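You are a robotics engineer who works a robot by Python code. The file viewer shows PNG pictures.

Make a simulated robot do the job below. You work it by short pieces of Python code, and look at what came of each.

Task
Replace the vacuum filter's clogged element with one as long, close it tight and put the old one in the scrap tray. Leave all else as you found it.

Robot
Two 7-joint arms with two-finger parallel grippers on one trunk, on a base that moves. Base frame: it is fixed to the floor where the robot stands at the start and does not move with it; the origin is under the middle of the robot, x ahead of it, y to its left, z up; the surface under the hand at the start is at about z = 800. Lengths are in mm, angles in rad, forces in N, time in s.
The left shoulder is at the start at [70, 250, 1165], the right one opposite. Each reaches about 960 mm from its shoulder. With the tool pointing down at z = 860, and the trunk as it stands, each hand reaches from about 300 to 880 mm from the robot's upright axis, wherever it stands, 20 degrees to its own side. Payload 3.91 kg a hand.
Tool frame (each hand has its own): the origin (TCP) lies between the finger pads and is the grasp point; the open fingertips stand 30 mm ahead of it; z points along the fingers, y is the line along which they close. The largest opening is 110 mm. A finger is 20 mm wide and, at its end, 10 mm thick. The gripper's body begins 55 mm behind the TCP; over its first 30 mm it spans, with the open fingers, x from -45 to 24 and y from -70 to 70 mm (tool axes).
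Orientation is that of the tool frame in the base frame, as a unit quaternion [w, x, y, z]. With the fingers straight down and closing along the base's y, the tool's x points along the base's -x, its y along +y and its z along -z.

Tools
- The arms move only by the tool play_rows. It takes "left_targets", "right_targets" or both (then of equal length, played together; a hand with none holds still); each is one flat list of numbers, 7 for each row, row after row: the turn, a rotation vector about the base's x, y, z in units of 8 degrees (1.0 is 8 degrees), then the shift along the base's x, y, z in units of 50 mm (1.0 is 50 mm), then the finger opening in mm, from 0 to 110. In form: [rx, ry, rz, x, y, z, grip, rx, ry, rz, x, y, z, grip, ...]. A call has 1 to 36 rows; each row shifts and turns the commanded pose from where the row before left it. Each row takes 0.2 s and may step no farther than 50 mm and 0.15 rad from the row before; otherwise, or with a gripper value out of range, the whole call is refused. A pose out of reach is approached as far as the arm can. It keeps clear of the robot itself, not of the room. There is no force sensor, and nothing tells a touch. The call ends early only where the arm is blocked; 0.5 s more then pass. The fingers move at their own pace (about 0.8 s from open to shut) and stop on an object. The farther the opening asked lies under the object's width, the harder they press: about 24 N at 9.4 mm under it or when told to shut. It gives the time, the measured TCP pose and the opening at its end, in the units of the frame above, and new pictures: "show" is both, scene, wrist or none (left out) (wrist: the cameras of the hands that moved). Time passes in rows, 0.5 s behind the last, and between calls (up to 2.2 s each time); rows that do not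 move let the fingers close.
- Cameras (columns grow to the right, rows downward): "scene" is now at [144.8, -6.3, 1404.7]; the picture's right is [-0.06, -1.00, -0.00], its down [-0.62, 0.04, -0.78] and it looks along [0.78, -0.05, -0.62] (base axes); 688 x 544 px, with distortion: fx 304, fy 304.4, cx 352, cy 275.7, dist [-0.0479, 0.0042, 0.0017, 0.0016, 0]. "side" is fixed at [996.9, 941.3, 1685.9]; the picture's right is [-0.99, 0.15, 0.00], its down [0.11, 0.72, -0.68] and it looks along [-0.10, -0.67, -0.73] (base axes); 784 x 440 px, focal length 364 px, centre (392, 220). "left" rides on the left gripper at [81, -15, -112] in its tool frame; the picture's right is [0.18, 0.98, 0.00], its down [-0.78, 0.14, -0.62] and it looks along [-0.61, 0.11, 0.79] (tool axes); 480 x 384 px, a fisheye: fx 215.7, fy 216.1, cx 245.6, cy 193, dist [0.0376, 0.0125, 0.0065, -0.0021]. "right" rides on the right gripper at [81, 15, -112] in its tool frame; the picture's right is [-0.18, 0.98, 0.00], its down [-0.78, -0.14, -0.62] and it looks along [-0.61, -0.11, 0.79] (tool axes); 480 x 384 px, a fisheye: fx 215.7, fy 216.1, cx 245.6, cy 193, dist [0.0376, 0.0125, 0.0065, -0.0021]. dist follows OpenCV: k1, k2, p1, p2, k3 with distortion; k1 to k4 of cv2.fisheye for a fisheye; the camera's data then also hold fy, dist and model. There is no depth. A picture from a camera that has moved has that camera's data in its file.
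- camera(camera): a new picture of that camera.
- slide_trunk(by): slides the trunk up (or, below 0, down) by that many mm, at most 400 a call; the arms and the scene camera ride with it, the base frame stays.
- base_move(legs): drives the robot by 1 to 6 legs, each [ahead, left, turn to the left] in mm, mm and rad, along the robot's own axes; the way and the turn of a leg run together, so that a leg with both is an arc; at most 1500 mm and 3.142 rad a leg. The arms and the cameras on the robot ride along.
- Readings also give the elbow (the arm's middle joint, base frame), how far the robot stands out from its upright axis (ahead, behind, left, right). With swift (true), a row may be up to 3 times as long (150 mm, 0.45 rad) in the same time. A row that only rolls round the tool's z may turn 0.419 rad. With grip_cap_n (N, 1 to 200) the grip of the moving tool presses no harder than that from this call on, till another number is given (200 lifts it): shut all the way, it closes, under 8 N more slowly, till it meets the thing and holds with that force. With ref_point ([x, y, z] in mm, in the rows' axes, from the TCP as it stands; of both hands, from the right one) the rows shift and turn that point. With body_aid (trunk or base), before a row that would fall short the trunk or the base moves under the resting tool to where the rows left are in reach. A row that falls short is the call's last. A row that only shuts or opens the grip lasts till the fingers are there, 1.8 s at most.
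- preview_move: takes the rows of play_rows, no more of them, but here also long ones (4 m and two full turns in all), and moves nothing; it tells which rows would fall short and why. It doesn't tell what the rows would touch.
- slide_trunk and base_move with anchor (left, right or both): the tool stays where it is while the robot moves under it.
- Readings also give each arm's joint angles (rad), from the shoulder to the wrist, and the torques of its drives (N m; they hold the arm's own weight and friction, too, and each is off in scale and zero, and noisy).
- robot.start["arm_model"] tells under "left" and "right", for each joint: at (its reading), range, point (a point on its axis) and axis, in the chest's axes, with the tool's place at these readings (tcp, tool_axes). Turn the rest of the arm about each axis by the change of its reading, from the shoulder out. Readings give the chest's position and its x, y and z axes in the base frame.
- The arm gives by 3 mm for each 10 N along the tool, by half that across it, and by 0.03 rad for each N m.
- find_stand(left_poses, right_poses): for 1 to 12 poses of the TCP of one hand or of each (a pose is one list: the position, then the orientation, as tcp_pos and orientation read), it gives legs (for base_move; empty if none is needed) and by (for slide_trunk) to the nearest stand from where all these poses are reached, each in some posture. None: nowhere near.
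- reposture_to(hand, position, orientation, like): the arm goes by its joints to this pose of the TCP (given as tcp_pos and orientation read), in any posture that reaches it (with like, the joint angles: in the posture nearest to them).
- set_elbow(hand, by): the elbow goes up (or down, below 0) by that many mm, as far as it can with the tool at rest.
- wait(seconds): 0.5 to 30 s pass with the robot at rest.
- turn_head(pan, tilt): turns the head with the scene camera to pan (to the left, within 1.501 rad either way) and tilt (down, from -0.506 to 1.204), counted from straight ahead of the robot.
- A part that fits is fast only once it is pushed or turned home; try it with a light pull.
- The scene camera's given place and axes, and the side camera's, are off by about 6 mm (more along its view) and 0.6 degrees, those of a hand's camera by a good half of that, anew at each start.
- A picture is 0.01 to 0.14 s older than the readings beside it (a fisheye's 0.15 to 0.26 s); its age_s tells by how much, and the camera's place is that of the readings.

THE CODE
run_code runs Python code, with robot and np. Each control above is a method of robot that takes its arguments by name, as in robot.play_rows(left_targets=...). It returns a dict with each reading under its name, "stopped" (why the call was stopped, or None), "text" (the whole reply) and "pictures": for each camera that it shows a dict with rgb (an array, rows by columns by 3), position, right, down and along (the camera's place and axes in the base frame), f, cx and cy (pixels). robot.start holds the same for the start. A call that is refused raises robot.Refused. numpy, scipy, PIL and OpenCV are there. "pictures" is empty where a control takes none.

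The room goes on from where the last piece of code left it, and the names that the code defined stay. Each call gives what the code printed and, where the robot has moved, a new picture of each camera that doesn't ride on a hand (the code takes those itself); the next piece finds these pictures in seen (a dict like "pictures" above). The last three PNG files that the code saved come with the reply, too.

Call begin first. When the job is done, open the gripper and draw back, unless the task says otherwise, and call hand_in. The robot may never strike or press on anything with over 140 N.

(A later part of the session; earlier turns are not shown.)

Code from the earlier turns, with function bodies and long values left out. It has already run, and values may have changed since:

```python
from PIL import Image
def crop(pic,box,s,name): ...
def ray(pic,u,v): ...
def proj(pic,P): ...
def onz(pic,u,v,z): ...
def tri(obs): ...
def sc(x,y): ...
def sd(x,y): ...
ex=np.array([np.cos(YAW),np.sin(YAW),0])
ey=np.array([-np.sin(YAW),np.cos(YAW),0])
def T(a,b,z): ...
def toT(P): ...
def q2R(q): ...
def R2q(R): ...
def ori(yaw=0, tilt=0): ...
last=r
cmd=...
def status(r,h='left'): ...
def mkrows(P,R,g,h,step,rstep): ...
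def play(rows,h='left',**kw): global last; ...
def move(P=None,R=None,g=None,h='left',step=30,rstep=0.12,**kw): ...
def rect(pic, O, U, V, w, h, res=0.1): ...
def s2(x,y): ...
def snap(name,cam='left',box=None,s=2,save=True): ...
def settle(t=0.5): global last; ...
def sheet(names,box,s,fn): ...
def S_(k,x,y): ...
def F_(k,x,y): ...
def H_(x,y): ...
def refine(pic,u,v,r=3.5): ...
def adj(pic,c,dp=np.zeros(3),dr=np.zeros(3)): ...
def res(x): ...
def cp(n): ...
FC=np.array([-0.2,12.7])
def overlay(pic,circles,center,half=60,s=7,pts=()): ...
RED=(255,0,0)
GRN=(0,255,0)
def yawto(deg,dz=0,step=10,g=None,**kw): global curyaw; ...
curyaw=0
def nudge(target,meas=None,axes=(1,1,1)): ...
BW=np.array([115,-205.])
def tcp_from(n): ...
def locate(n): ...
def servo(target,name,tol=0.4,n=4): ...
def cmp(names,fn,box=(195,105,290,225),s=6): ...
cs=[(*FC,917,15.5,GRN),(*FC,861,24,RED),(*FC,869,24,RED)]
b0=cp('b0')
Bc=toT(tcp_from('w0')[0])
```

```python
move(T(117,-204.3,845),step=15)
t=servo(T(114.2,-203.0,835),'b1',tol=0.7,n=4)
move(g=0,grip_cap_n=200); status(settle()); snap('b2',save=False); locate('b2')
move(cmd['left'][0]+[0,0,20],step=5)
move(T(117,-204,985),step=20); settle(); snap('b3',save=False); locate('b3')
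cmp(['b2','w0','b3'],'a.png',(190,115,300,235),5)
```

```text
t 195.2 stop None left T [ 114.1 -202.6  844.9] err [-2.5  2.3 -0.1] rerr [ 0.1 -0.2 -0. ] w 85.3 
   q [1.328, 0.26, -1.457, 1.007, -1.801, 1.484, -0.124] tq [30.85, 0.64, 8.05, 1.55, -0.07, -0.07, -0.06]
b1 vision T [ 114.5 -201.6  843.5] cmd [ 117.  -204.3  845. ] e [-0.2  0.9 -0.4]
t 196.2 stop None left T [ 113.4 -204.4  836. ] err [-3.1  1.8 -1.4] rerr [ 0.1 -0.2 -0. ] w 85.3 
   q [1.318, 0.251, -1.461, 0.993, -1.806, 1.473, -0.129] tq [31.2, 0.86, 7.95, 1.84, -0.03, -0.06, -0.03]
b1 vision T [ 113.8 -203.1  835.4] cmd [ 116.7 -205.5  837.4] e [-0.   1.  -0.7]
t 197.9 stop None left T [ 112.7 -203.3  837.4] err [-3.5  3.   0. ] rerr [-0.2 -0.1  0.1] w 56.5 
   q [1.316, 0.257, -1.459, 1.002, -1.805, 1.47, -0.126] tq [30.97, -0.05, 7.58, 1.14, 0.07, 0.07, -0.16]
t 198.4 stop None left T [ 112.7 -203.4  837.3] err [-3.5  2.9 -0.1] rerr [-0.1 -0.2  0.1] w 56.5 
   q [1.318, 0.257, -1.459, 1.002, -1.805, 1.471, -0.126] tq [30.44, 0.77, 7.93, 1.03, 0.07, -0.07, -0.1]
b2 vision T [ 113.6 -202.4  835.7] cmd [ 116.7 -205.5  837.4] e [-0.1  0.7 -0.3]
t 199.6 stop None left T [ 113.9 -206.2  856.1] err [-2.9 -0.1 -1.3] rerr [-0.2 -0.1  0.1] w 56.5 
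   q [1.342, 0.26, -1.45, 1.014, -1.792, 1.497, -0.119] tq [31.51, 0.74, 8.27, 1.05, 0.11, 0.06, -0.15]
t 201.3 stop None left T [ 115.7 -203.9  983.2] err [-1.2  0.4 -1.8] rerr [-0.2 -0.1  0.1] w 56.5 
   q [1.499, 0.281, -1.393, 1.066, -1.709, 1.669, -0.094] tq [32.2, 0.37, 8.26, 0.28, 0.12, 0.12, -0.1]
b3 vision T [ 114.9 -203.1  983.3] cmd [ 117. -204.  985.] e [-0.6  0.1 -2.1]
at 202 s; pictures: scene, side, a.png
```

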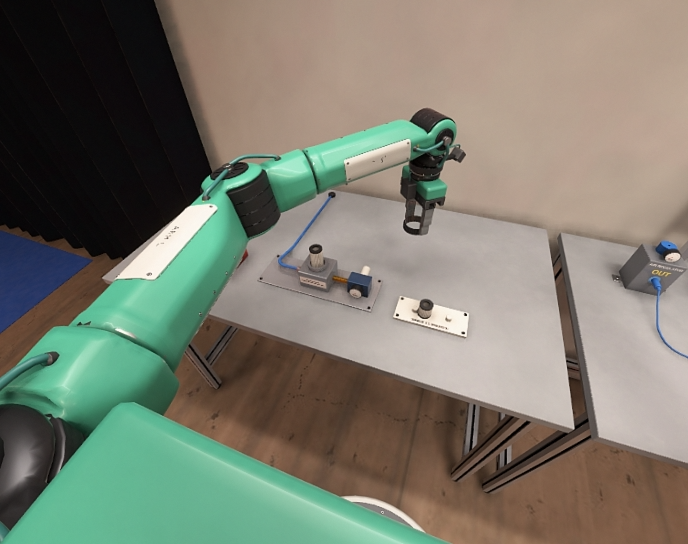

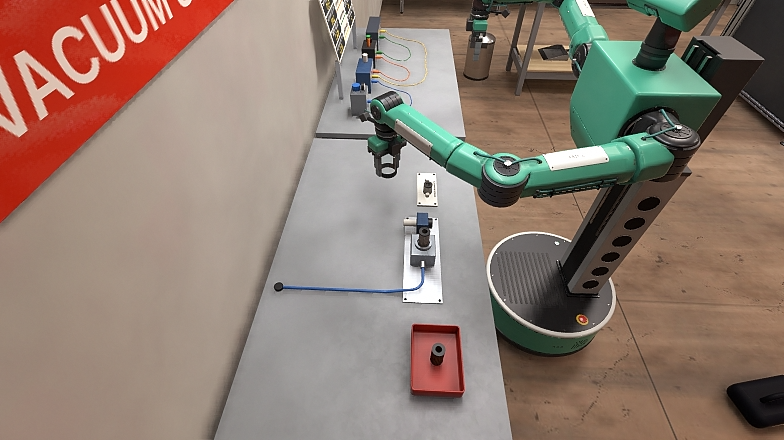

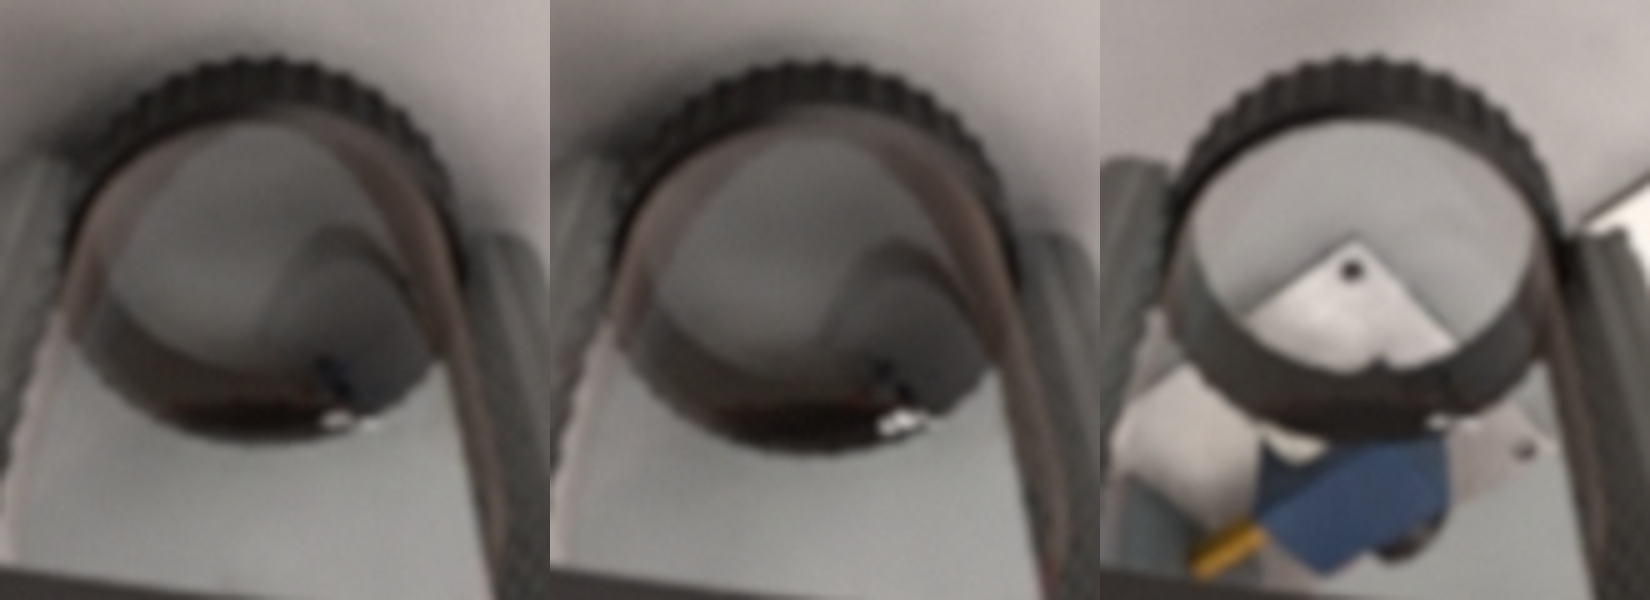

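```python
for n in ['g2','u2','u6','u7','u10','u11','v0']: print(n,toT(tcp_from(n)[0]))
move(T(2,10.5,985),step=25)
t=servo(T(0.0,12.8,962),'c0',tol=1.0,n=3)
move(cmd['left'][0]+[0,0,-50],step=6)
t=servo(T(0.0,12.8,909),'c1',tol=0.5,n=4)
cmp(['c1','v0','u11'],'a.png',(190,95,300,235),5)
```

```text
g2 [ -0.5  12.8 894.1]
u2 [ -0.3  12.1 895. ]
u6 [  0.9  12.3 894.9]
u7 [ -0.8  13.3 896.1]
u10 [  0.6  12.5 897.1]
u11 [  0.9  12.6 899.1]
v0 [  0.2  12.9 911.4]
t 204.3 stop None left T [  1.4  10.5 984.6] err [-0.5  0.1 -0.4] rerr [-0.2 -0.1  0.1] w 56.5 
   q [1.431, 0.881, -1.34, 1.644, -1.653, 1.691, -0.12] tq [24.72, 2.39, 9.84, 0.43, -0.04, 0.04, -0.03]
c0 vision T [ -0.5  10.7 984.5] cmd [  2.   10.5 985. ] e [-1.1  0.5  0.2]
t 205.6 stop None left T [ -0.5  13.5 963.5] err [-2.7  1.7 -1.3] rerr [-0.2 -0.1  0.1] w 56.5 
   q [1.4, 0.888, -1.351, 1.644, -1.674, 1.658, -0.129] tq [24.82, 3.32, 9.83, 0.38, -0.04, 0.1, -0.07]
c0 vision T [ -0.9  14.  963.8] cmd [  2.4  12.4 964.8] e [ 0.1  0.9 -0.6]
t 206.7 stop None left T [  0.7  10.7 961.2] err [-2.6 -0.1 -1.9] rerr [-0.2 -0.1  0.1] w 56.5 
   q [1.398, 0.881, -1.353, 1.639, -1.676, 1.656, -0.127] tq [24.4, 2.57, 9.94, 0.49, -0.03, -0.1, -0.02]
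c0 vision T [  0.6  13.  962.1] cmd [  3.2  11.3 963.1] e [-0.3 -0.1  0.7]
t 209.3 stop None left T [  0.7  13.1 912.5] err [-2.1  2.3 -0.6] rerr [-0.3 -0.1  0.1] w 56.5 
   q [1.325, 0.88, -1.377, 1.63, -1.728, 1.576, -0.134] tq [23.95, 2.97, 9.85, 0.24, 0.01, 0.0, -0.12]
c1 vision T [  0.6  12.7 911.4] cmd [  3.2  11.3 913.1] e [-0.7  0.4  0. ]
t 210.5 stop None left T [  0.4  11.7 910.4] err [-2.2  0.7 -0.5] rerr [-0.2 -0.1  0.1] w 56.5 
   q [1.323, 0.88, -1.377, 1.63, -1.73, 1.573, -0.134] tq [23.91, 4.45, 9.9, 1.04, 0.02, -0.01, -0.12]
c1 vision T [ -0.3  12.9 909.6] cmd [  2.6  11.4 910.9] e [-0.2  0.6 -0. ]
at 211 s; pictures: scene, side, a.png
```

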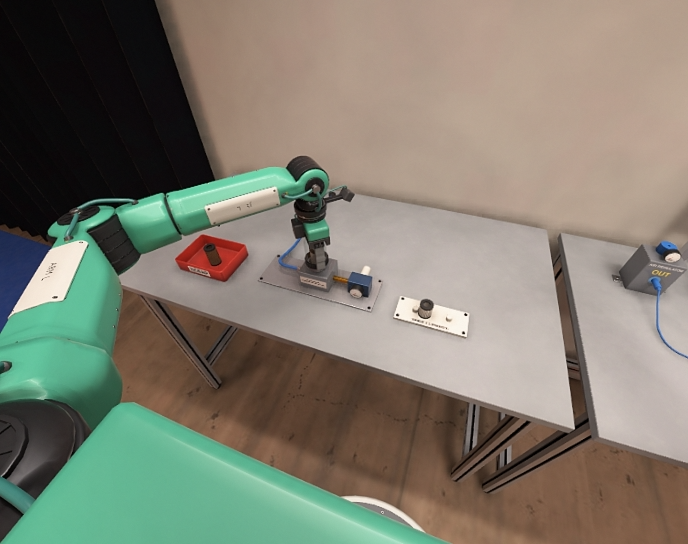

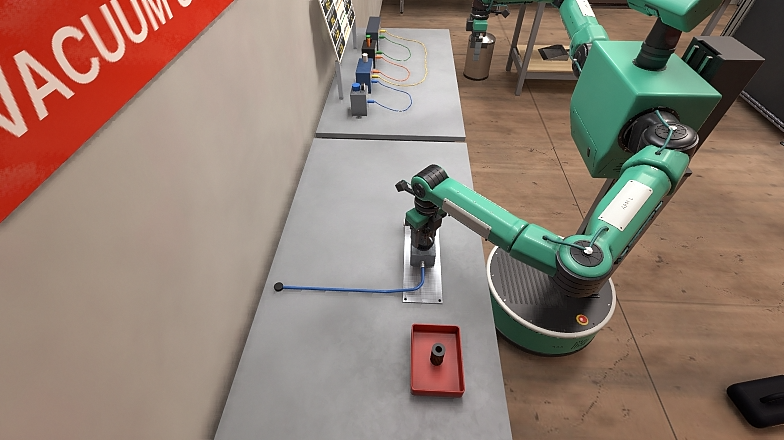

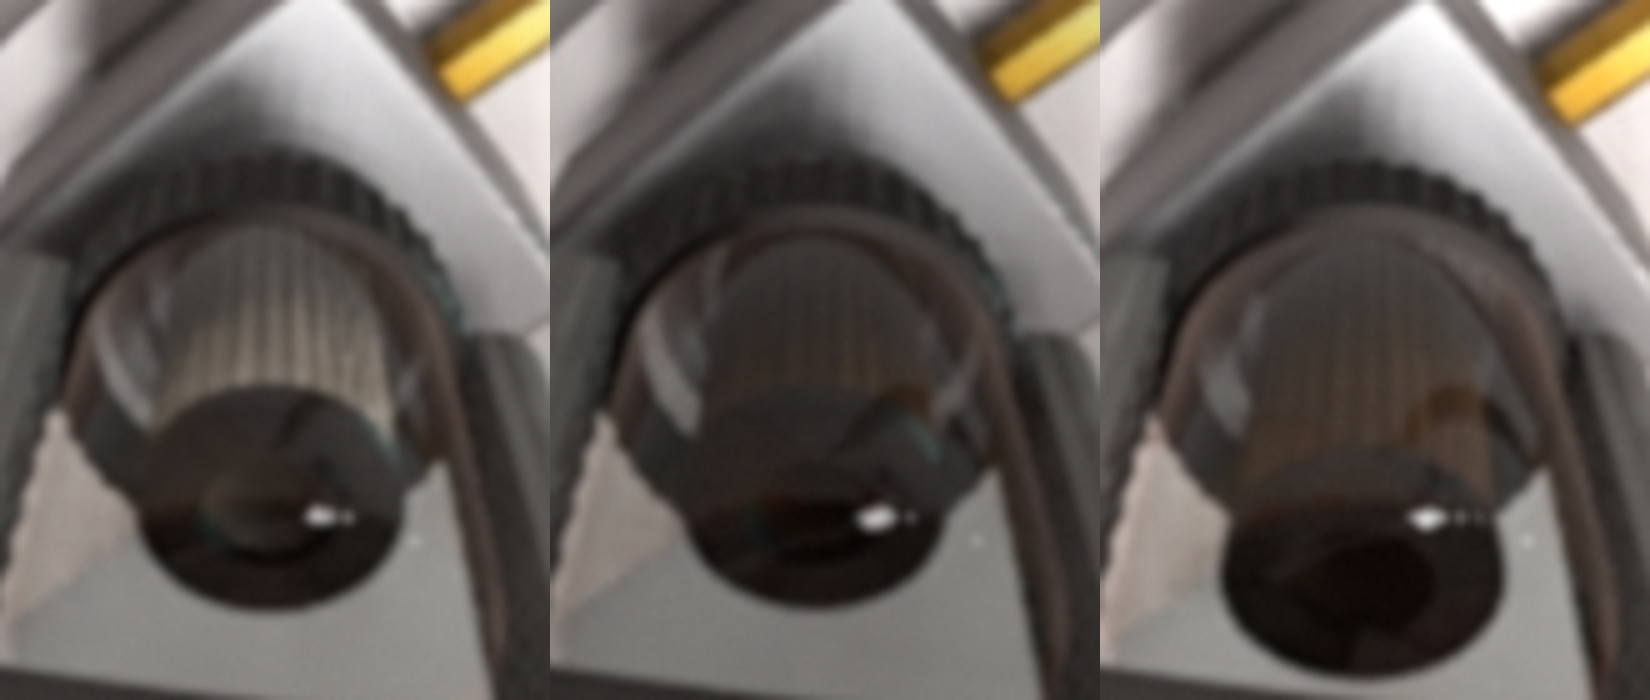

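```python
move(cmd['left'][0]+0.3*ex+[0,0,-2])
for dz in (2,2,2,1.5,1.5,1,1,1,1):
    r=move(cmd['left'][0]+[0,0,-dz])
    if r['left_joint torques'][0]<21.3: break
status(settle()); snap('c2',save=False); t=locate('c2'); cmp(['c2','u11'],'a.png',(190,95,300,235),5)
```

```text
t 211.4 stop None left T [  0.   11.8 908. ] err [-2.7  1.  -0.9] rerr [-0.2 -0.1  0.1] w 56.5 
   q [1.319, 0.88, -1.379, 1.627, -1.731, 1.569, -0.136] tq [24.17, 3.42, 10.27, 0.2, 0.03, -0.07, -0.11]
t 211.9 stop None left T [ -0.3  12.2 905.9] err [-3.   1.4 -1. ] rerr [-0.2 -0.1  0.1] w 56.5 
   q [1.316, 0.878, -1.381, 1.627, -1.733, 1.567, -0.136] tq [24.06, 3.74, 10.16, 0.65, -0.02, -0.13, -0.06]
t 212.4 stop None left T [  1.1  11.1 904.1] err [-1.8  0.1 -0.8] rerr [-0.2 -0.1  0.1] w 56.5 
   q [1.312, 0.878, -1.381, 1.627, -1.735, 1.564, -0.134] tq [23.79, 4.3, 10.0, 0.24, -0.02, -0.06, -0.11]
t 212.9 stop None left T [ -0.8  11.5 902.9] err [-3.6  0.8 -0. ] rerr [-0.2 -0.1  0.1] w 56.5 
   q [1.311, 0.88, -1.382, 1.628, -1.737, 1.562, -0.134] tq [23.85, 4.24, 9.74, 1.23, -0.04, -0.08, -0.05]
t 213.5 stop None left T [ -0.1  11.9 900.4] err [-2.8  1.1 -1. ] rerr [-0.3 -0.1  0.1] w 56.5 
   q [1.309, 0.88, -1.382, 1.627, -1.738, 1.559, -0.136] tq [24.09, 4.72, 9.9, 0.76, -0.08, 0.11, -0.05]
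t 213.8 stop None left T [  0.8  11.8 899.9] err [-2.   0.8 -0. ] rerr [-0.3 -0.2  0.1] w 56.5 
   q [1.309, 0.878, -1.382, 1.627, -1.74, 1.557, -0.134] tq [22.01, 4.32, 8.08, 0.14, -0.01, 0.51, -0.13]
t 214.1 stop None left T [  0.8  11.8 899.9] err [-2.   0.8  1. ] rerr [-0.3 -0.2  0.1] w 56.5 
   q [1.309, 0.878, -1.382, 1.625, -1.74, 1.557, -0.136] tq [21.07, 3.87, 8.07, 0.03, 0.15, 0.27, -0.13]
t 214.6 stop None left T [  0.8  11.8 899.9] err [-2.   0.8  1. ] rerr [-0.3 -0.2  0.1] w 56.5 
   q [1.309, 0.878, -1.382, 1.625, -1.74, 1.557, -0.136] tq [21.48, 3.89, 8.12, 0.39, 0.16, 0.28, -0.1]
c2 vision T [  0.6  12.7 899.9] cmd [  2.9  11.4 898.9] e [ 0.7 -0.3 -0.2]
at 215 s; pictures: scene, side, a.png
```

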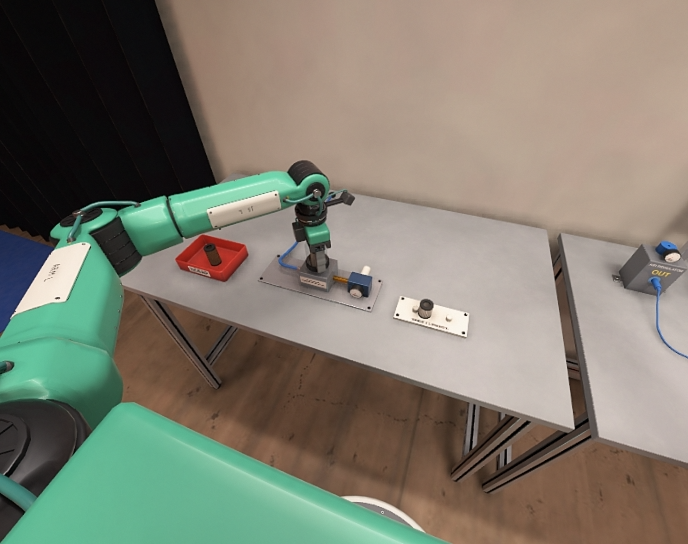

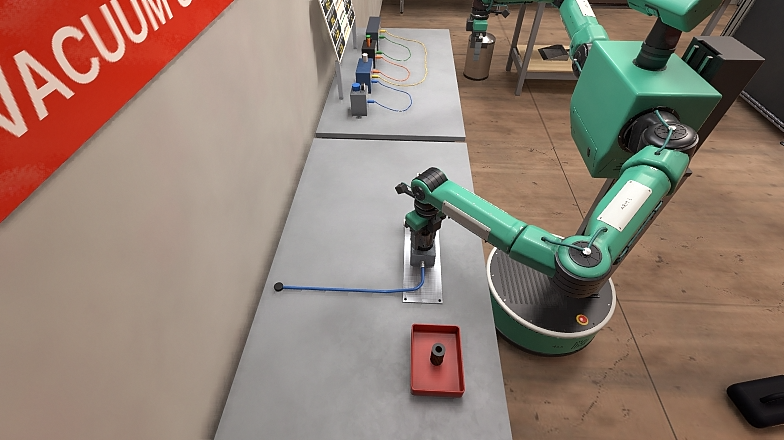

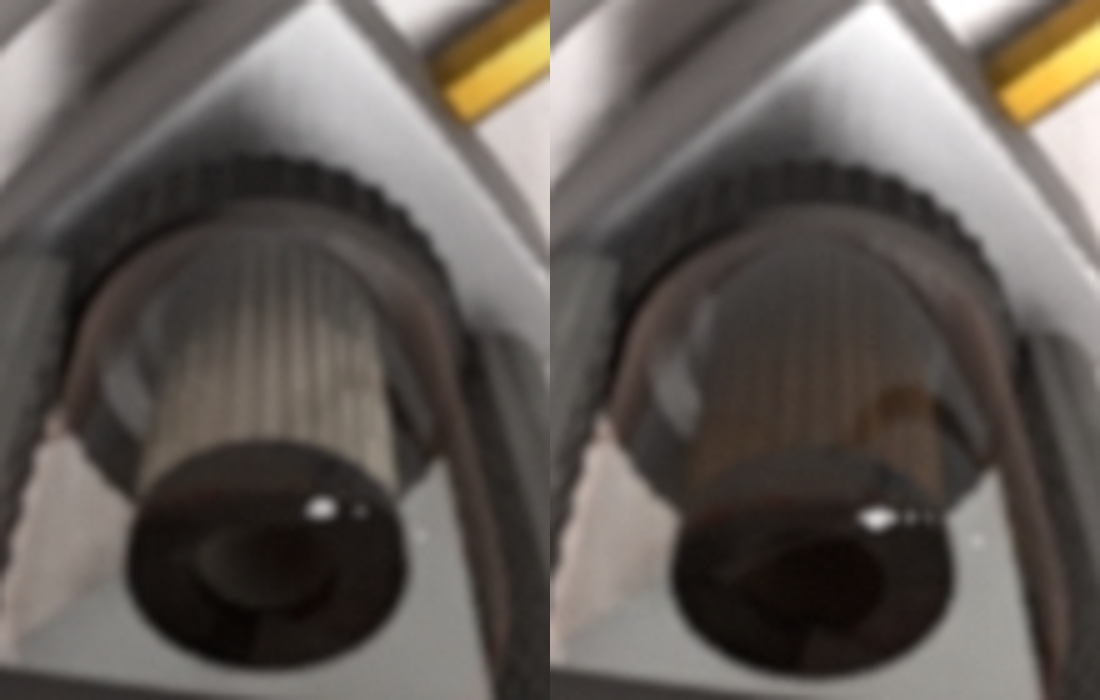

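```python
for y in (115,100,70,40,10,-20):
    r=yawto(y,dz=-(curyaw-y)*2/360,step=5)
    if abs(r['left_joint torques'][6]+.08)>0.35: break
status(settle()); snap('c3',save=False); locate('c3')
move(cmd['left'][0]+[0,0,5],step=2.5); status(settle()); snap('c4',save=False); locate('c4')
cmp(['c3','c4','g2'],'a.png',(190,95,300,245),5)
```

```text
t 215.6 stop None left T [  0.6  11.7 899.8] err [-2.2  0.7  1. ] rerr [-0.2 -0.1  0.4] w 56.5 
   q [1.312, 0.878, -1.389, 1.623, -1.735, 1.553, -0.391] tq [20.49, 5.28, 7.27, 0.29, -0.01, 0.38, -0.14]
t 216.5 stop None left T [  0.5  11.5 899.7] err [-2.3  0.6  0.9] rerr [-0.1 -0.1  0. ] w 56.5 
   q [1.318, 0.878, -1.398, 1.621, -1.733, 1.552, -0.658] tq [21.63, 5.64, 7.4, -1.2, -0.46, 0.15, -0.05]
t 218.0 stop None left T [  0.   10.9 899.3] err [-2.9  0.1  0.7] rerr [-0.3 -0.   0.1] w 56.5 
   q [1.361, 0.881, -1.447, 1.625, -1.703, 1.536, -1.176] tq [23.33, 5.15, 8.59, -1.18, -0.55, 0.09, -0.19]
t 219.5 stop None left T [ -0.2  11.1 899.2] err [-3.1  0.3  0.8] rerr [-0.1  0.1  0.2] w 56.5 
   q [1.368, 0.88, -1.457, 1.621, -1.698, 1.532, -1.7] tq [23.38, 4.13, 8.97, -1.73, -0.85, -0.59, -0.13]
t 221.0 stop None left T [  0.   11.5 899.5] err [-2.8  0.7  1.2] rerr [0.  0.3 0.4] w 56.5 
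   q [1.375, 0.88, -1.477, 1.618, -1.695, 1.522, -2.22] tq [24.04, 2.53, 8.94, -1.31, -0.81, -0.69, -0.2]
t 222.7 stop None left T [  0.   11.8 899.3] err [-2.7  1.   1.2] rerr [0.2 0.3 0.1] w 56.5 
   q [1.382, 0.88, -1.487, 1.618, -1.691, 1.518, -2.747] tq [23.33, 3.74, 9.29, -1.87, -0.88, -0.45, -0.11]
t 223.2 stop None left T [  0.   11.8 899.3] err [-2.7  1.   1.2] rerr [0.2 0.4 0.1] w 56.5 
   q [1.382, 0.88, -1.487, 1.618, -1.691, 1.518, -2.747] tq [23.33, 3.45, 8.93, -1.85, -0.95, -0.38, -0.17]
c3 vision T [ -0.7  13.1 899.4] cmd [  2.9  11.4 898.1] e [ 0.   0.5 -0.6]
t 223.7 stop None left T [  0.1  11.7 899.4] err [-2.7  0.9 -3.7] rerr [0.2 0.4 0. ] w 56.5 
   q [1.384, 0.881, -1.487, 1.621, -1.691, 1.522, -2.745] tq [29.55, 2.72, 12.72, -1.16, -0.84, -0.48, -0.08]
t 224.2 stop None left T [  0.1  11.7 899.4] err [-2.7  0.9 -3.7] rerr [0.2 0.4 0.1] w 56.5 
   q [1.384, 0.88, -1.487, 1.621, -1.691, 1.522, -2.744] tq [28.75, 3.72, 12.71, -0.75, -0.96, -0.48, -0.08]
c4 vision T [ -0.5  12.9 899.4] cmd [  2.9  11.4 903.1] e [-0.1  0.4 -0.7]
at 224 s; pictures: scene, side, a.png
```

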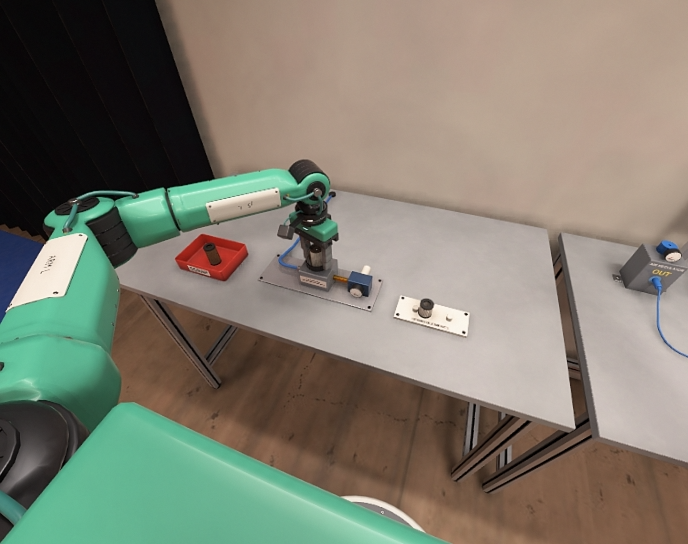

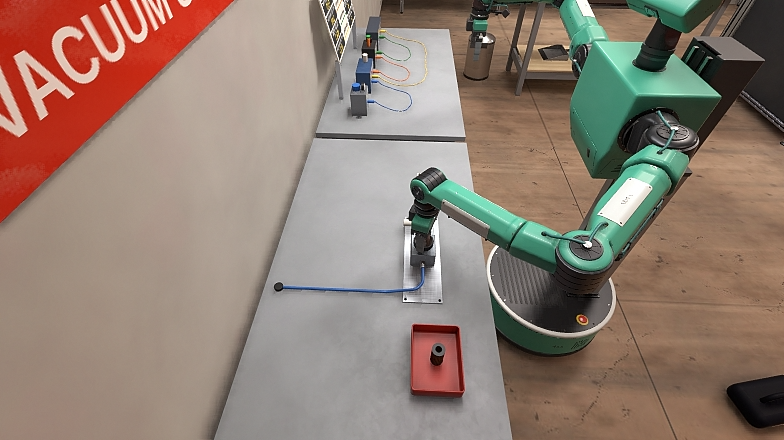

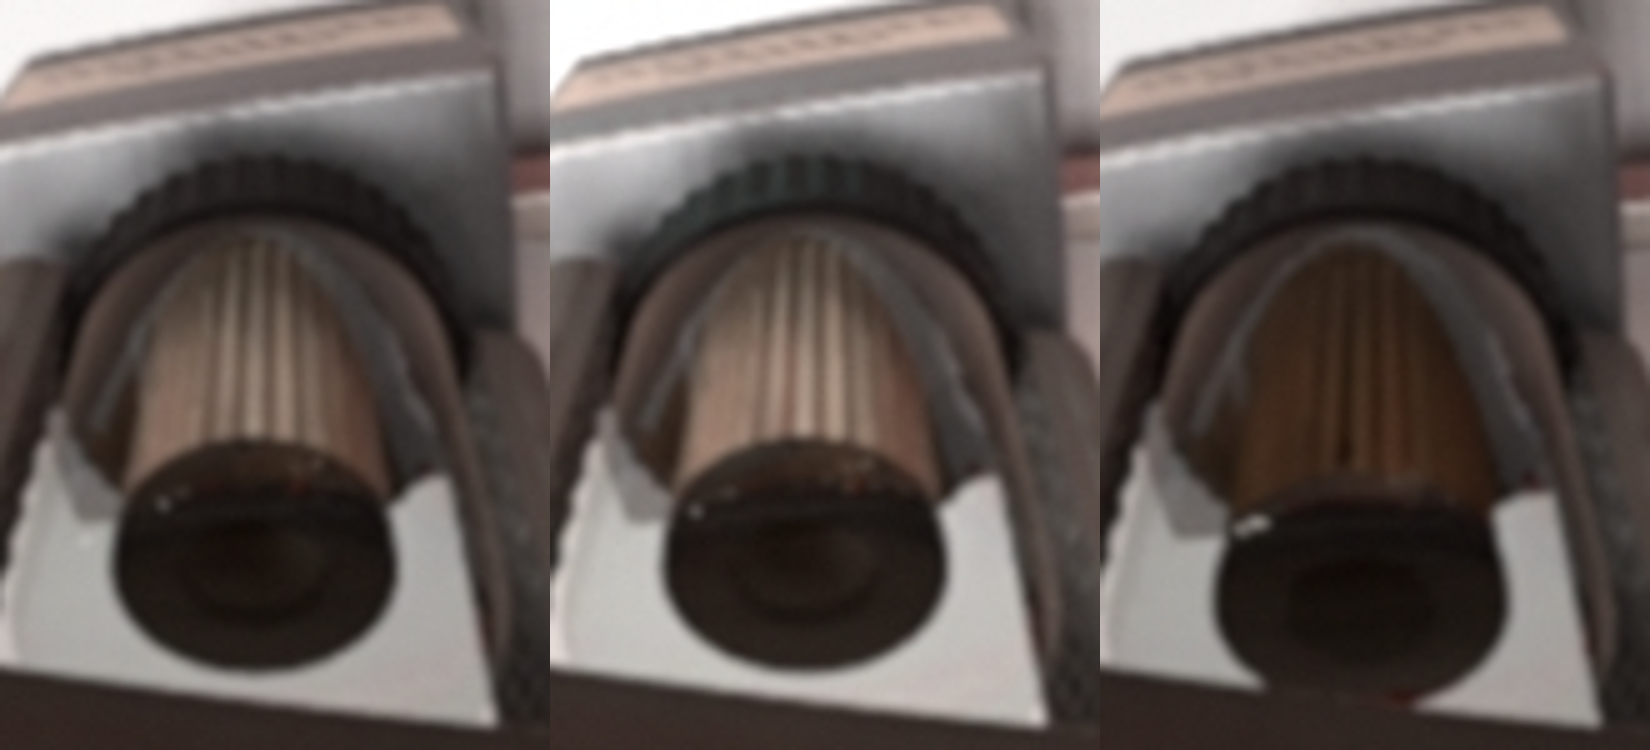

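```python
move(cmd['left'][0]+[0,0,-3.5]); move(g=80); settle()
move(cmd['left'][0]-0.8*ex-0.3*ey+[0,0,-1])
yawto(280,step=20); status(settle()); snap('d0',save=False); locate('d0')
move(g=0); status(settle())
for y in range(250,-21,-30):
    r=yawto(y,dz=-30*2.2/360,step=6)
    if abs(r['left_joint torques'][6]+.08)>0.3: break
status(settle()); snap('d1'); locate('d1'); print(curyaw)
```

```text
t 224.6 stop None left T [  0.1  11.7 899.3] err [-2.7  0.9 -0.3] rerr [0.2 0.4 0.1] w 56.5 
   q [1.382, 0.88, -1.487, 1.62, -1.691, 1.522, -2.745] tq [25.37, 2.83, 11.24, -0.73, -0.8, -0.65, -0.17]
t 225.2 stop None left T [  1.3  12.7 899. ] err [-1.3  1.6 -0.6] rerr [ 0.1 -0.   0.2] w 80.2 
   q [1.382, 0.88, -1.485, 1.618, -1.696, 1.515, -2.747] tq [24.74, 2.8, 9.69, 0.85, 0.13, 0.12, -0.18]
t 226.4 stop None left T [  0.9   9.6 898. ] err [-1.5 -1.3 -0.6] rerr [ 0.1 -0.   0.2] w 80.2 
   q [1.381, 0.88, -1.485, 1.623, -1.696, 1.515, -2.742] tq [23.8, 3.26, 9.69, 0.4, -0.02, -0.09, -0.05]
t 229.8 stop None left T [ -0.1  12.5 897.2] err [-1.9  1.8 -1.4] rerr [-0.1  0.1  0.2] w 80.2 
   q [1.236, 0.864, -1.281, 1.621, -1.784, 1.607, 2.475] tq [24.16, 5.84, 9.97, 1.29, 0.09, 0.12, -0.04]
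t 230.3 stop None left T [ -1.   13.2 897.2] err [-2.7  2.6 -1.4] rerr [-0.1  0.2  0. ] w 80.2 
   q [1.236, 0.867, -1.281, 1.625, -1.784, 1.609, 2.471] tq [24.21, 4.95, 9.39, 1.04, 0.04, 0.01, -0.13]
few {}
no fix
d0 vision T [ -0.8  13.6 897.7] cmd [  2.1  11.1 898.6] e [0. 0. 0.]
t 231.3 stop None left T [ -0.3  11.8 898.5] err [-2.3  1.1 -0.1] rerr [0.  0.2 0.1] w 56.5 
   q [1.236, 0.864, -1.281, 1.623, -1.784, 1.609, 2.473] tq [22.21, 5.25, 8.74, 0.99, 0.17, 0.23, -0.04]
t 231.8 stop None left T [ -0.3  11.8 898.4] err [-2.3  1.1 -0.2] rerr [0.  0.2 0.1] w 56.5 
   q [1.236, 0.864, -1.281, 1.623, -1.784, 1.609, 2.473] tq [22.07, 4.92, 8.15, 1.07, 0.25, 0.31, -0.12]
t 233.2 stop None left T [ -0.4  11.7 898.3] err [-2.4  1.1 -0.1] rerr [ 0.1 -0.1  0.1] w 56.5 
   q [1.25, 0.867, -1.302, 1.623, -1.775, 1.6, 1.957] tq [24.04, 5.21, 9.61, 1.83, 0.23, 0.27, -0.16]
t 234.5 stop None left T [ -0.5  11.7 898.1] err [-2.5  1.1 -0.1] rerr [-0.   0.  -0.2] w 56.5 
   q [1.264, 0.869, -1.321, 1.623, -1.768, 1.592, 1.428] tq [24.97, 5.2, 9.7, 1.35, 0.15, 0.15, -0.14]
t 235.8 stop None left T [ -0.6  11.8 898. ] err [-2.5  1.2 -0. ] rerr [ 0.1 -0.  -0. ] w 56.5 
   q [1.276, 0.873, -1.339, 1.625, -1.761, 1.581, 0.906] tq [24.33, 5.26, 9.23, 1.27, 0.17, 0.3, -0.1]
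t 237.6 stop None left T [  0.4  11.4 895.9] err [-1.6  0.6 -2. ] rerr [ 0.2 -0.1  0.1] w 56.5 
   q [1.297, 0.874, -1.375, 1.625, -1.749, 1.564, 0.389] tq [27.6, 3.07, 11.88, 1.31, 0.22, -0.11, -0.03]
t 239.0 stop None left T [  0.4  11.5 895.7] err [-1.6  0.7 -2. ] rerr [ 0.2 -0.1 -0.1] w 56.5 
   q [1.307, 0.878, -1.391, 1.627, -1.744, 1.555, -0.134] tq [27.77, 4.09, 11.63, 1.36, 0.19, 0.01, -0.13]
t 240.3 stop None left T [  0.5  11.5 895.6] err [-1.5  0.7 -1.9] rerr [ 0.1 -0.1 -0.2] w 56.5 
   q [1.318, 0.88, -1.405, 1.627, -1.738, 1.546, -0.656] tq [28.28, 5.21, 11.85, 0.76, 0.09, 0.19, -0.12]
t 241.6 stop None left T [  0.6  11.6 895.4] err [-1.4  0.7 -1.9] rerr [ 0.1 -0.2  0. ] w 56.5 
   q [1.326, 0.878, -1.419, 1.625, -1.731, 1.539, -1.18] tq [28.49, 2.56, 12.49, 0.89, 0.13, -0.21, -0.15]
t 243.0 stop None left T [ -0.4  11.6 897.6] err [-2.4  0.9  0.5] rerr [-0.1 -0.1 -0.1] w 56.5 
   q [1.354, 0.883, -1.457, 1.628, -1.714, 1.52, -1.698] tq [28.21, 2.94, 12.4, 1.74, 0.79, 0.15, -0.16]
t 244.3 stop None left T [ -0.4  11.5 897.4] err [-2.4  0.8  0.5] rerr [-0.1  0.   0.1] w 56.5 
   q [1.361, 0.883, -1.466, 1.625, -1.709, 1.515, -2.22] tq [27.56, 4.28, 12.41, 1.03, 0.05, 0.11, -0.18]
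t 245.7 stop None left T [ -0.4  11.4 897.2] err [-2.4  0.7  0.4] rerr [-0.1  0.   0.1] w 56.5 
   q [1.367, 0.883, -1.477, 1.625, -1.705, 1.51, -2.744] tq [29.91, 4.66, 12.54, 0.35, -0.08, 0.31, -0.14]
t 246.2 stop None left T [ -0.4  11.4 897.2] err [-2.4  0.7  0.4] rerr [-0.1  0.   0. ] w 56.5 
   q [1.367, 0.883, -1.477, 1.625, -1.705, 1.51, -2.744] tq [29.08, 4.44, 13.01, 0.3, -0.13, 0.32, -0.03]
d1 vision T [  0.1  12.6 896.1] cmd [  2.1  11.1 896.8] e [-0.4 -0.1 -1. ]
-20
at 246 s; pictures: scene, side, d1.png
```

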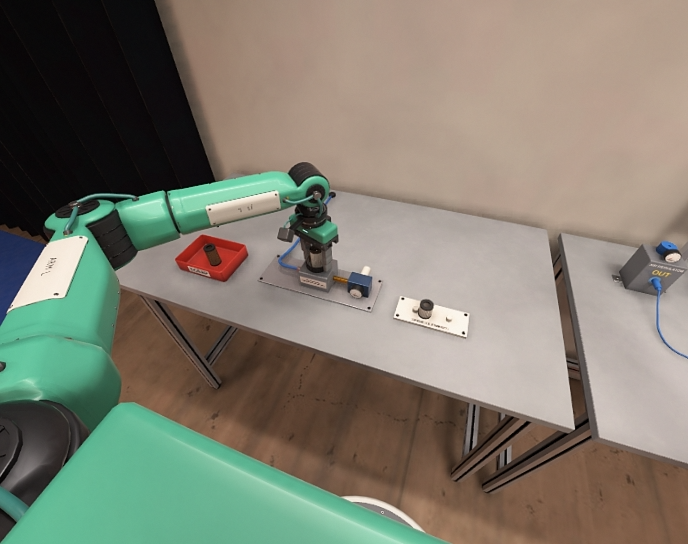

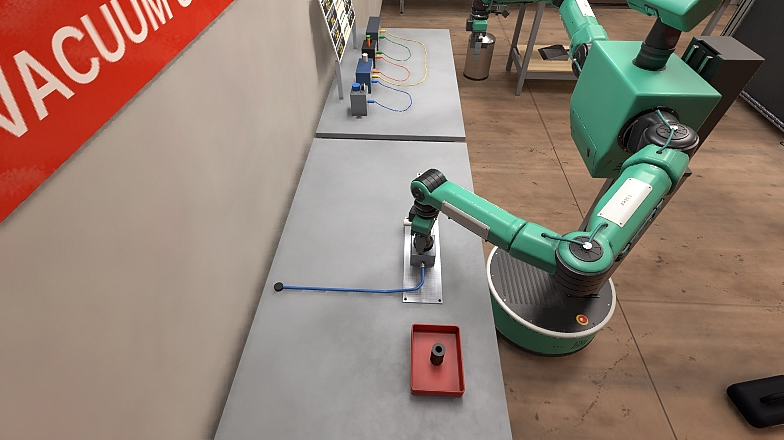

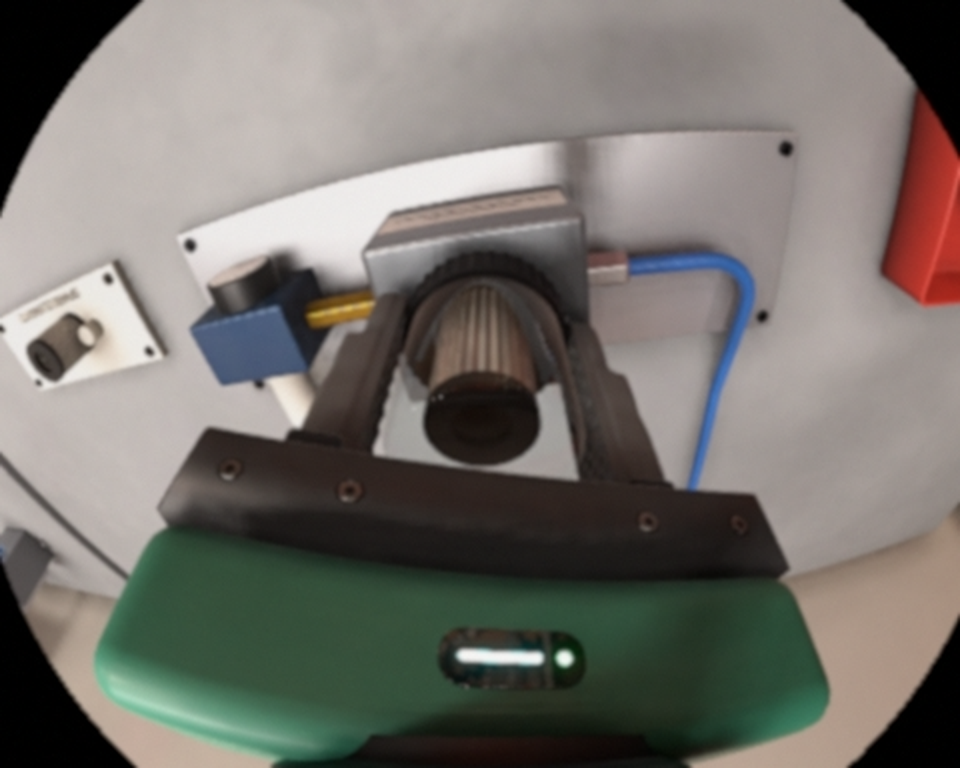

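```python
move(cmd['left'][0]+[0,0,-1.2]); move(g=80); settle()
yawto(160,step=20); settle(); snap('d2',save=False); t=locate('d2')
move(cmd['left'][0]+[0,0,895.6-t[2]])
move(g=0); status(settle())
for y in range(130,-21,-30):
    r=yawto(y,dz=-30*2.5/360,step=6)
    if abs(r['left_joint torques'][6]+.08)>0.3: break
status(settle()); snap('d3',save=False); locate('d3'); print(curyaw)
move(g=80); settle()
yawto(180,step=20); settle(); snap('d4',save=False); t=locate('d4')
move(cmd['left'][0]+[0,0,894.8-t[2]])
move(g=0); status(settle())
for y in range(170,-21,-10):
    r=yawto(y,dz=-10*2/360,step=4)
    if abs(r['left_joint torques'][6]+.08)>0.28: break
status(settle()); snap('d5'); locate('d5'); print(curyaw)
```

```text
t 246.7 stop None left T [ -0.4  11.4 897.2] err [-2.4  0.7  1.6] rerr [-0.1  0.   0. ] w 56.5 
   q [1.367, 0.883, -1.477, 1.623, -1.705, 1.51, -2.744] tq [26.12, 3.68, 11.86, -0.34, -0.13, 0.15, -0.11]
t 248.0 stop None left T [ -0.2  11.8 896.3] err [-2.2  1.1  0.7] rerr [-0.1  0.1  0. ] w 80.4 
   q [1.367, 0.88, -1.477, 1.621, -1.703, 1.511, -2.744] tq [24.03, 3.02, 9.58, 0.44, 0.03, 0.01, -0.03]
t 250.8 stop None left T [ -0.3  11.7 896.5] err [-2.3  1.   0.9] rerr [ 0.  -0.3  0.2] w 80.4 
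   q [1.295, 0.874, -1.367, 1.627, -1.752, 1.566, 0.396] tq [24.12, 4.28, 9.59, 1.03, -0.03, -0.1, -0.11]
d2 vision T [ -0.2  12.2 896.4] cmd [  2.1  11.1 895.6] e [ 0.9 -0.1  0.5]
t 251.7 stop None left T [ -0.7  11.8 895.8] err [-2.6  1.2  1. ] rerr [ 0.  -0.4  0. ] w 80.4 
   q [1.293, 0.874, -1.368, 1.628, -1.752, 1.564, 0.393] tq [23.35, 4.53, 9.78, 1.09, 0.0, -0.05, -0.1]
t 252.7 stop None left T [ -0.6  12.4 895.6] err [-2.4  1.8  0.8] rerr [ 0.2 -0.3  0. ] w 56.2 
   q [1.295, 0.874, -1.368, 1.627, -1.754, 1.567, 0.393] tq [24.19, 2.0, 9.75, 1.16, 0.34, -0.23, -0.09]
t 253.2 stop None left T [ -0.6  12.4 895.6] err [-2.4  1.8  0.8] rerr [ 0.2 -0.3  0. ] w 56.2 
   q [1.295, 0.874, -1.368, 1.627, -1.754, 1.567, 0.393] tq [24.12, 2.22, 10.3, 1.62, 0.39, -0.41, -0.09]
t 254.6 stop None left T [ -0.5  12.6 895.4] err [-2.3  1.9  0.8] rerr [ 0.1 -0.3  0.3] w 56.2 
   q [1.323, 0.878, -1.408, 1.628, -1.737, 1.548, -0.124] tq [24.99, 2.35, 9.8, 1.46, 0.47, -0.31, -0.12]
t 255.9 stop None left T [ -0.2  12.8 895.2] err [-2.   2.1  0.8] rerr [ 0.1 -0.2  0. ] w 56.2 
   q [1.332, 0.88, -1.421, 1.625, -1.73, 1.539, -0.654] tq [23.67, 2.12, 9.47, 1.23, 0.41, -0.57, -0.11]
t 257.2 stop None left T [ -0.3  12.5 895.6] err [-2.1  1.8  1.5] rerr [-0.1 -0.3  0. ] w 56.2 
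   q [1.339, 0.881, -1.433, 1.627, -1.724, 1.531, -1.176] tq [23.88, 2.01, 10.04, 1.59, 0.55, -0.36, -0.16]
t 258.5 stop None left T [ -0.1  12.3 895.4] err [-1.9  1.6  1.5] rerr [-0.2 -0.1 -0.2] w 56.2 
   q [1.356, 0.883, -1.461, 1.623, -1.71, 1.513, -1.703] tq [24.55, 1.29, 10.29, 1.16, 0.51, -0.31, -0.08]
t 260.4 stop None left T [  0.1  12.2 895.3] err [-1.8  1.4  1.6] rerr [-0.2  0.2 -0. ] w 56.2 
   q [1.365, 0.88, -1.471, 1.62, -1.703, 1.513, -2.225] tq [27.54, 1.03, 11.8, 1.62, 0.03, 0.01, 0.02]
t 261.8 stop None left T [  0.8  11.6 893.9] err [-1.2  0.7  0.4] rerr [-0.   0.4 -0.1] w 56.2 
   q [1.372, 0.88, -1.482, 1.62, -1.7, 1.511, -2.749] tq [28.09, 1.19, 11.99, 0.8, 0.3, -0.2, -0.16]
t 262.3 stop None left T [  0.8  11.6 893.9] err [-1.2  0.7  0.4] rerr [-0.   0.4 -0.1] w 56.2 
   q [1.372, 0.88, -1.482, 1.62, -1.7, 1.511, -2.749] tq [27.99, 1.85, 12.05, 0.63, 0.27, -0.33, -0.09]
d3 vision T [  0.   12.6 894.6] cmd [  2.1  11.1 893.5] e [-1.1  0.8  0.9]
-20
t 263.6 stop None left T [  0.3  11.8 894.2] err [-1.7  1.   0.7] rerr [-0.   0.4 -0.1] w 80.6 
   q [1.37, 0.88, -1.482, 1.62, -1.698, 1.511, -2.749] tq [23.67, 3.27, 9.37, 0.48, 0.07, -0.07, -0.13]
t 266.6 stop None left T [ -1.1  12.2 896. ] err [-2.9  1.7  2.5] rerr [-0.1 -0.1  0.4] w 80.6 
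   q [1.293, 0.874, -1.372, 1.625, -1.749, 1.564, 0.745] tq [24.61, 4.67, 10.2, 0.97, 0.07, 0.12, -0.1]
d4 vision T [ -1.3  12.1 896.3] cmd [  2.1  11.1 893.5] e [-0.9  1.1  0.3]
t 267.5 stop None left T [ -1.3  11.1 894.1] err [-3.4  0.6  2.1] rerr [ 0.1 -0.   0.1] w 80.6 
   q [1.292, 0.874, -1.372, 1.625, -1.751, 1.56, 0.742] tq [23.9, 3.66, 9.83, 0.27, -0.02, -0.04, -0.11]
t 268.6 stop None left T [ -1.2  11.2 894.1] err [-3.3  0.7  2.1] rerr [0.1 0.1 0.3] w 57.9 
   q [1.293, 0.873, -1.374, 1.623, -1.752, 1.564, 0.744] tq [24.31, 2.21, 10.48, 1.52, 0.27, -0.49, -0.15]
t 269.1 stop None left T [ -1.2  11.2 894.1] err [-3.3  0.7  2.1] rerr [0.1 0.1 0.3] w 57.9 
   q [1.293, 0.873, -1.374, 1.623, -1.752, 1.564, 0.744] tq [24.41, 2.34, 10.3, 1.42, 0.31, -0.42, -0.08]
t 270.0 stop None left T [ -1.2  11.4 894.1] err [-3.2  0.9  2.1] rerr [0.1 0.1 0.5] w 57.9 
   q [1.297, 0.873, -1.379, 1.621, -1.749, 1.562, 0.571] tq [25.45, 2.17, 10.38, 0.27, -0.23, -0.55, -0.09]
t 270.9 stop None left T [ -1.2  11.5 894. ] err [-3.2  1.   2.1] rerr [0.1 0.1 0.5] w 57.9 
   q [1.3, 0.874, -1.382, 1.621, -1.747, 1.56, 0.396] tq [25.46, 2.64, 10.98, 0.43, -0.06, -0.72, -0.12]
t 272.0 stop None left T [ -1.1  11.6 893.9] err [-3.1  1.1  2. ] rerr [ 0.1  0.1 -0.1] w 57.9 
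   q [1.304, 0.874, -1.388, 1.623, -1.747, 1.557, 0.216] tq [24.83, 1.72, 10.06, 1.98, 0.72, -0.88, -0.13]
t 272.9 stop None left T [ -0.9  11.9 894. ] err [-2.8  1.3  2.2] rerr [ 0.2 -0.1  0. ] w 57.9 
   q [1.307, 0.876, -1.393, 1.625, -1.745, 1.553, 0.042] tq [24.83, 2.99, 9.95, 1.51, 0.51, -0.51, -0.13]
t 273.7 stop None left T [ -0.8  11.9 893.9] err [-2.7  1.3  2.1] rerr [ 0.  -0.2  0.3] w 57.9 
   q [1.309, 0.876, -1.398, 1.623, -1.744, 1.55, -0.129] tq [24.56, 1.84, 10.26, 0.45, 0.13, -0.44, -0.1]
t 274.7 stop None left T [ -0.7  12.  893.9] err [-2.6  1.4  2.2] rerr [ 0.2 -0.1  0. ] w 57.9 
   q [1.314, 0.878, -1.403, 1.625, -1.742, 1.546, -0.307] tq [26.01, 2.28, 10.34, 1.92, 0.52, -0.35, -0.14]
t 275.5 stop None left T [ -0.6  12.  893.8] err [-2.5  1.4  2.1] rerr [ 0.2 -0.1  0.5] w 57.9 
   q [1.316, 0.876, -1.408, 1.623, -1.74, 1.545, -0.471] tq [25.27, 0.36, 10.44, 2.21, 0.55, -0.78, -0.28]
t 276.4 stop None left T [ -0.4  12.1 893.8] err [-2.3  1.4  2.2] rerr [ 0.2 -0.2  0.8] w 57.9 
   q [1.319, 0.878, -1.412, 1.625, -1.738, 1.541, -0.641] tq [25.21, 1.68, 10.45, 1.54, 0.36, -0.5, -0.4]
t 276.9 stop None left T [ -0.4  12.1 893.8] err [-2.3  1.4  2.2] rerr [ 0.2 -0.2  0.8] w 57.9 
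   q [1.319, 0.878, -1.412, 1.625, -1.738, 1.541, -0.641] tq [24.68, 1.7, 10.31, 1.69, 0.31, -0.45, -0.41]
few {}
no fix
d5 vision T [ -0.6  13.  892.9] cmd [  2.1  11.1 891.6] e [0. 0. 0.]
100
at 277 s; pictures: scene, side, d5.png
```

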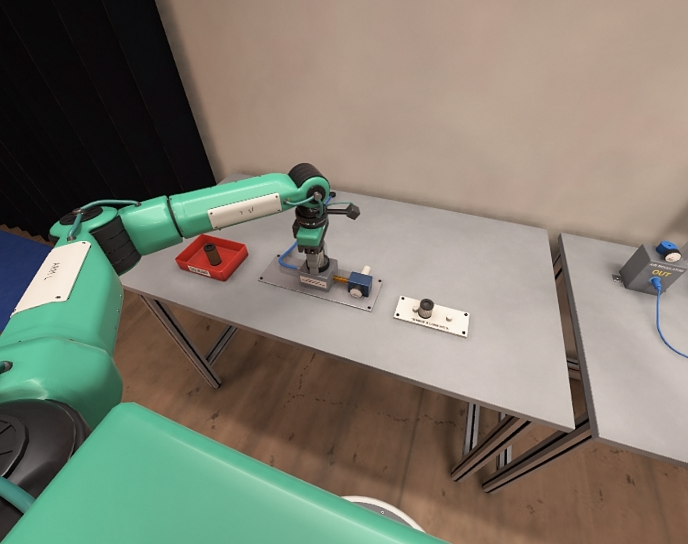

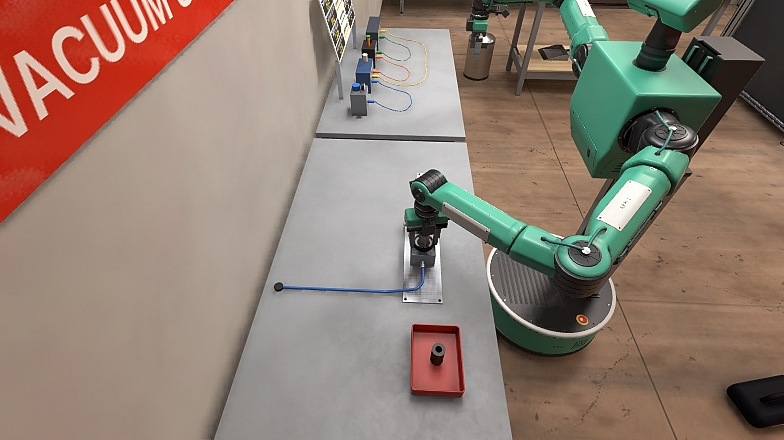

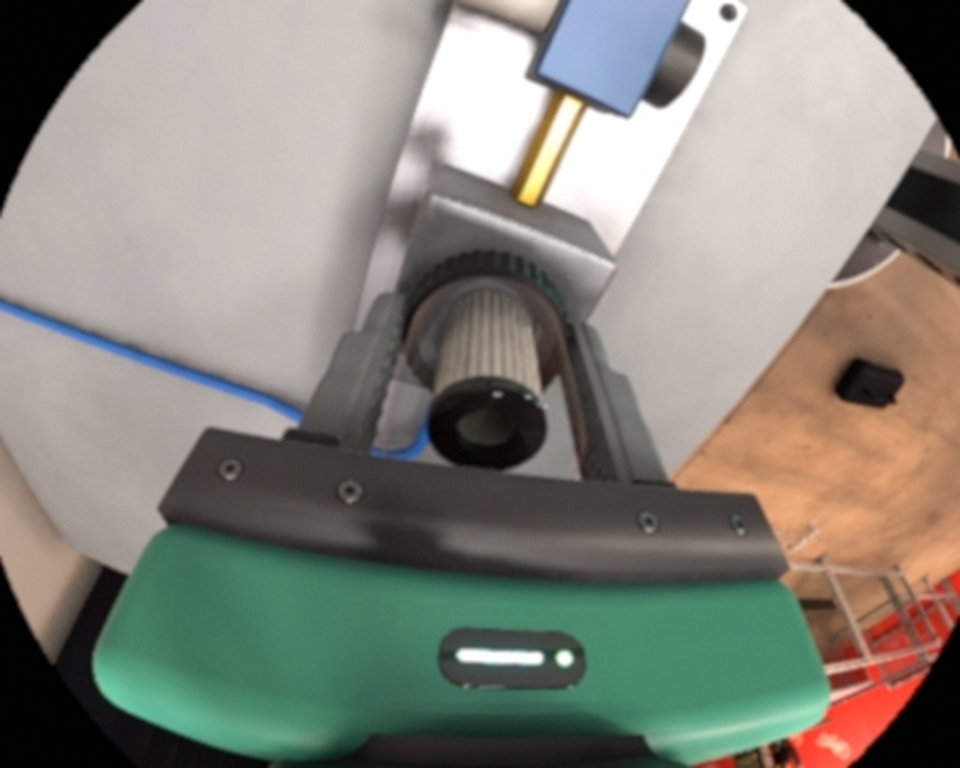

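```python
def tq7(n=2):
    return np.mean([last['left_joint torques'][6]]+[settle()['left_joint torques'][6] for i in range(n)])+0.09
for i in range(10):
    r=yawto(curyaw-2.5,step=2.5); tq=tq7(); print('   -> yaw',curyaw,'torque',round(tq,2))
    if tq<-0.8: break
snap('d6'); cmp(['d5','d6'],'a.png',(190,95,300,245),6)
```

```text
t 277.4 stop None left T [ -0.4  12.1 893.8] err [-2.3  1.4  2.2] rerr [ 0.2 -0.2  0.9] w 57.9 
   q [1.321, 0.876, -1.414, 1.623, -1.738, 1.541, -0.684] tq [25.35, 0.17, 10.21, 1.81, 0.41, -0.65, -0.36]
   -> yaw 97.5 torque -0.3
t 278.9 stop None left T [  0.5  12.7 894.8] err [-1.3  1.9  3.2] rerr [ 0.2 -0.3  0.9] w 57.9 
   q [1.321, 0.876, -1.415, 1.623, -1.738, 1.541, -0.726] tq [25.48, 0.0, 10.8, 2.18, 0.39, -1.0, -0.39]
   -> yaw 95.0 torque -0.31
t 280.3 stop None left T [  0.5  12.7 894.7] err [-1.3  1.9  3.1] rerr [ 0.2 -0.3  1. ] w 57.9 
   q [1.323, 0.878, -1.415, 1.625, -1.738, 1.539, -0.77] tq [25.55, 1.47, 10.16, 1.11, 0.39, -0.48, -0.38]
   -> yaw 92.5 torque -0.34
t 281.7 stop None left T [  0.5  12.7 894.7] err [-1.3  1.9  3.1] rerr [ 0.2 -0.3  1.1] w 57.9 
   q [1.323, 0.878, -1.417, 1.623, -1.737, 1.539, -0.812] tq [26.59, 2.35, 11.08, 1.84, 0.28, -0.57, -0.43]
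   -> yaw 90.0 torque -0.36
t 283.1 stop None left T [  0.5  12.6 894.7] err [-1.3  1.7  3.1] rerr [ 0.2 -0.3  1.7] w 58.1 
   q [1.323, 0.88, -1.417, 1.627, -1.738, 1.538, -0.84] tq [25.31, 1.92, 10.85, 2.63, 0.44, -0.14, -0.87]
   -> yaw 87.5 torque -0.77
t 284.6 stop None left T [ -0.3  11.8 894.7] err [-2.3  1.1  3.1] rerr [ 0.2 -0.   1.3] w 58.2 
   q [1.325, 0.878, -1.419, 1.625, -1.733, 1.539, -0.89] tq [23.41, 3.17, 9.75, 3.11, 0.46, 0.24, -0.85]
   -> yaw 85.0 torque -0.74
t 286.1 stop None left T [ -0.3  12.2 894.7] err [-2.2  1.5  3.1] rerr [ 0.2 -0.1  1.6] w 58.5 
   q [1.325, 0.878, -1.419, 1.623, -1.733, 1.539, -0.932] tq [24.88, 2.62, 9.3, 1.62, 0.38, 0.06, -0.82]
   -> yaw 82.5 torque -0.69
t 287.7 stop None left T [  0.5  11.8 894.1] err [-1.5  1.   2.5] rerr [ 0.2 -0.1  1.3] w 58.0 
   q [1.326, 0.878, -1.421, 1.62, -1.733, 1.539, -0.984] tq [24.3, 2.53, 10.07, 2.03, -0.07, -0.21, -0.65]
   -> yaw 80.0 torque -0.58
t 289.6 stop None left T [ -0.6  11.6 894.8] err [-2.6  1.   3.2] rerr [-0.2  0.1  1.2] w 57.7 
   q [1.325, 0.88, -1.419, 1.623, -1.728, 1.534, -1.03] tq [28.44, 4.55, 12.04, 0.09, -0.4, 0.01, -0.62]
   -> yaw 77.5 torque -0.52
t 291.1 stop None left T [  0.7  13.1 894.3] err [-1.   2.2  2.7] rerr [-0.2  0.1  1.3] w 57.6 
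   q [1.326, 0.878, -1.421, 1.618, -1.724, 1.536, -1.075] tq [26.57, 3.38, 10.91, 0.19, -0.42, -0.23, -0.53]
   -> yaw 75.0 torque -0.46
at 292 s; pictures: scene, side, d6.png, a.png
```

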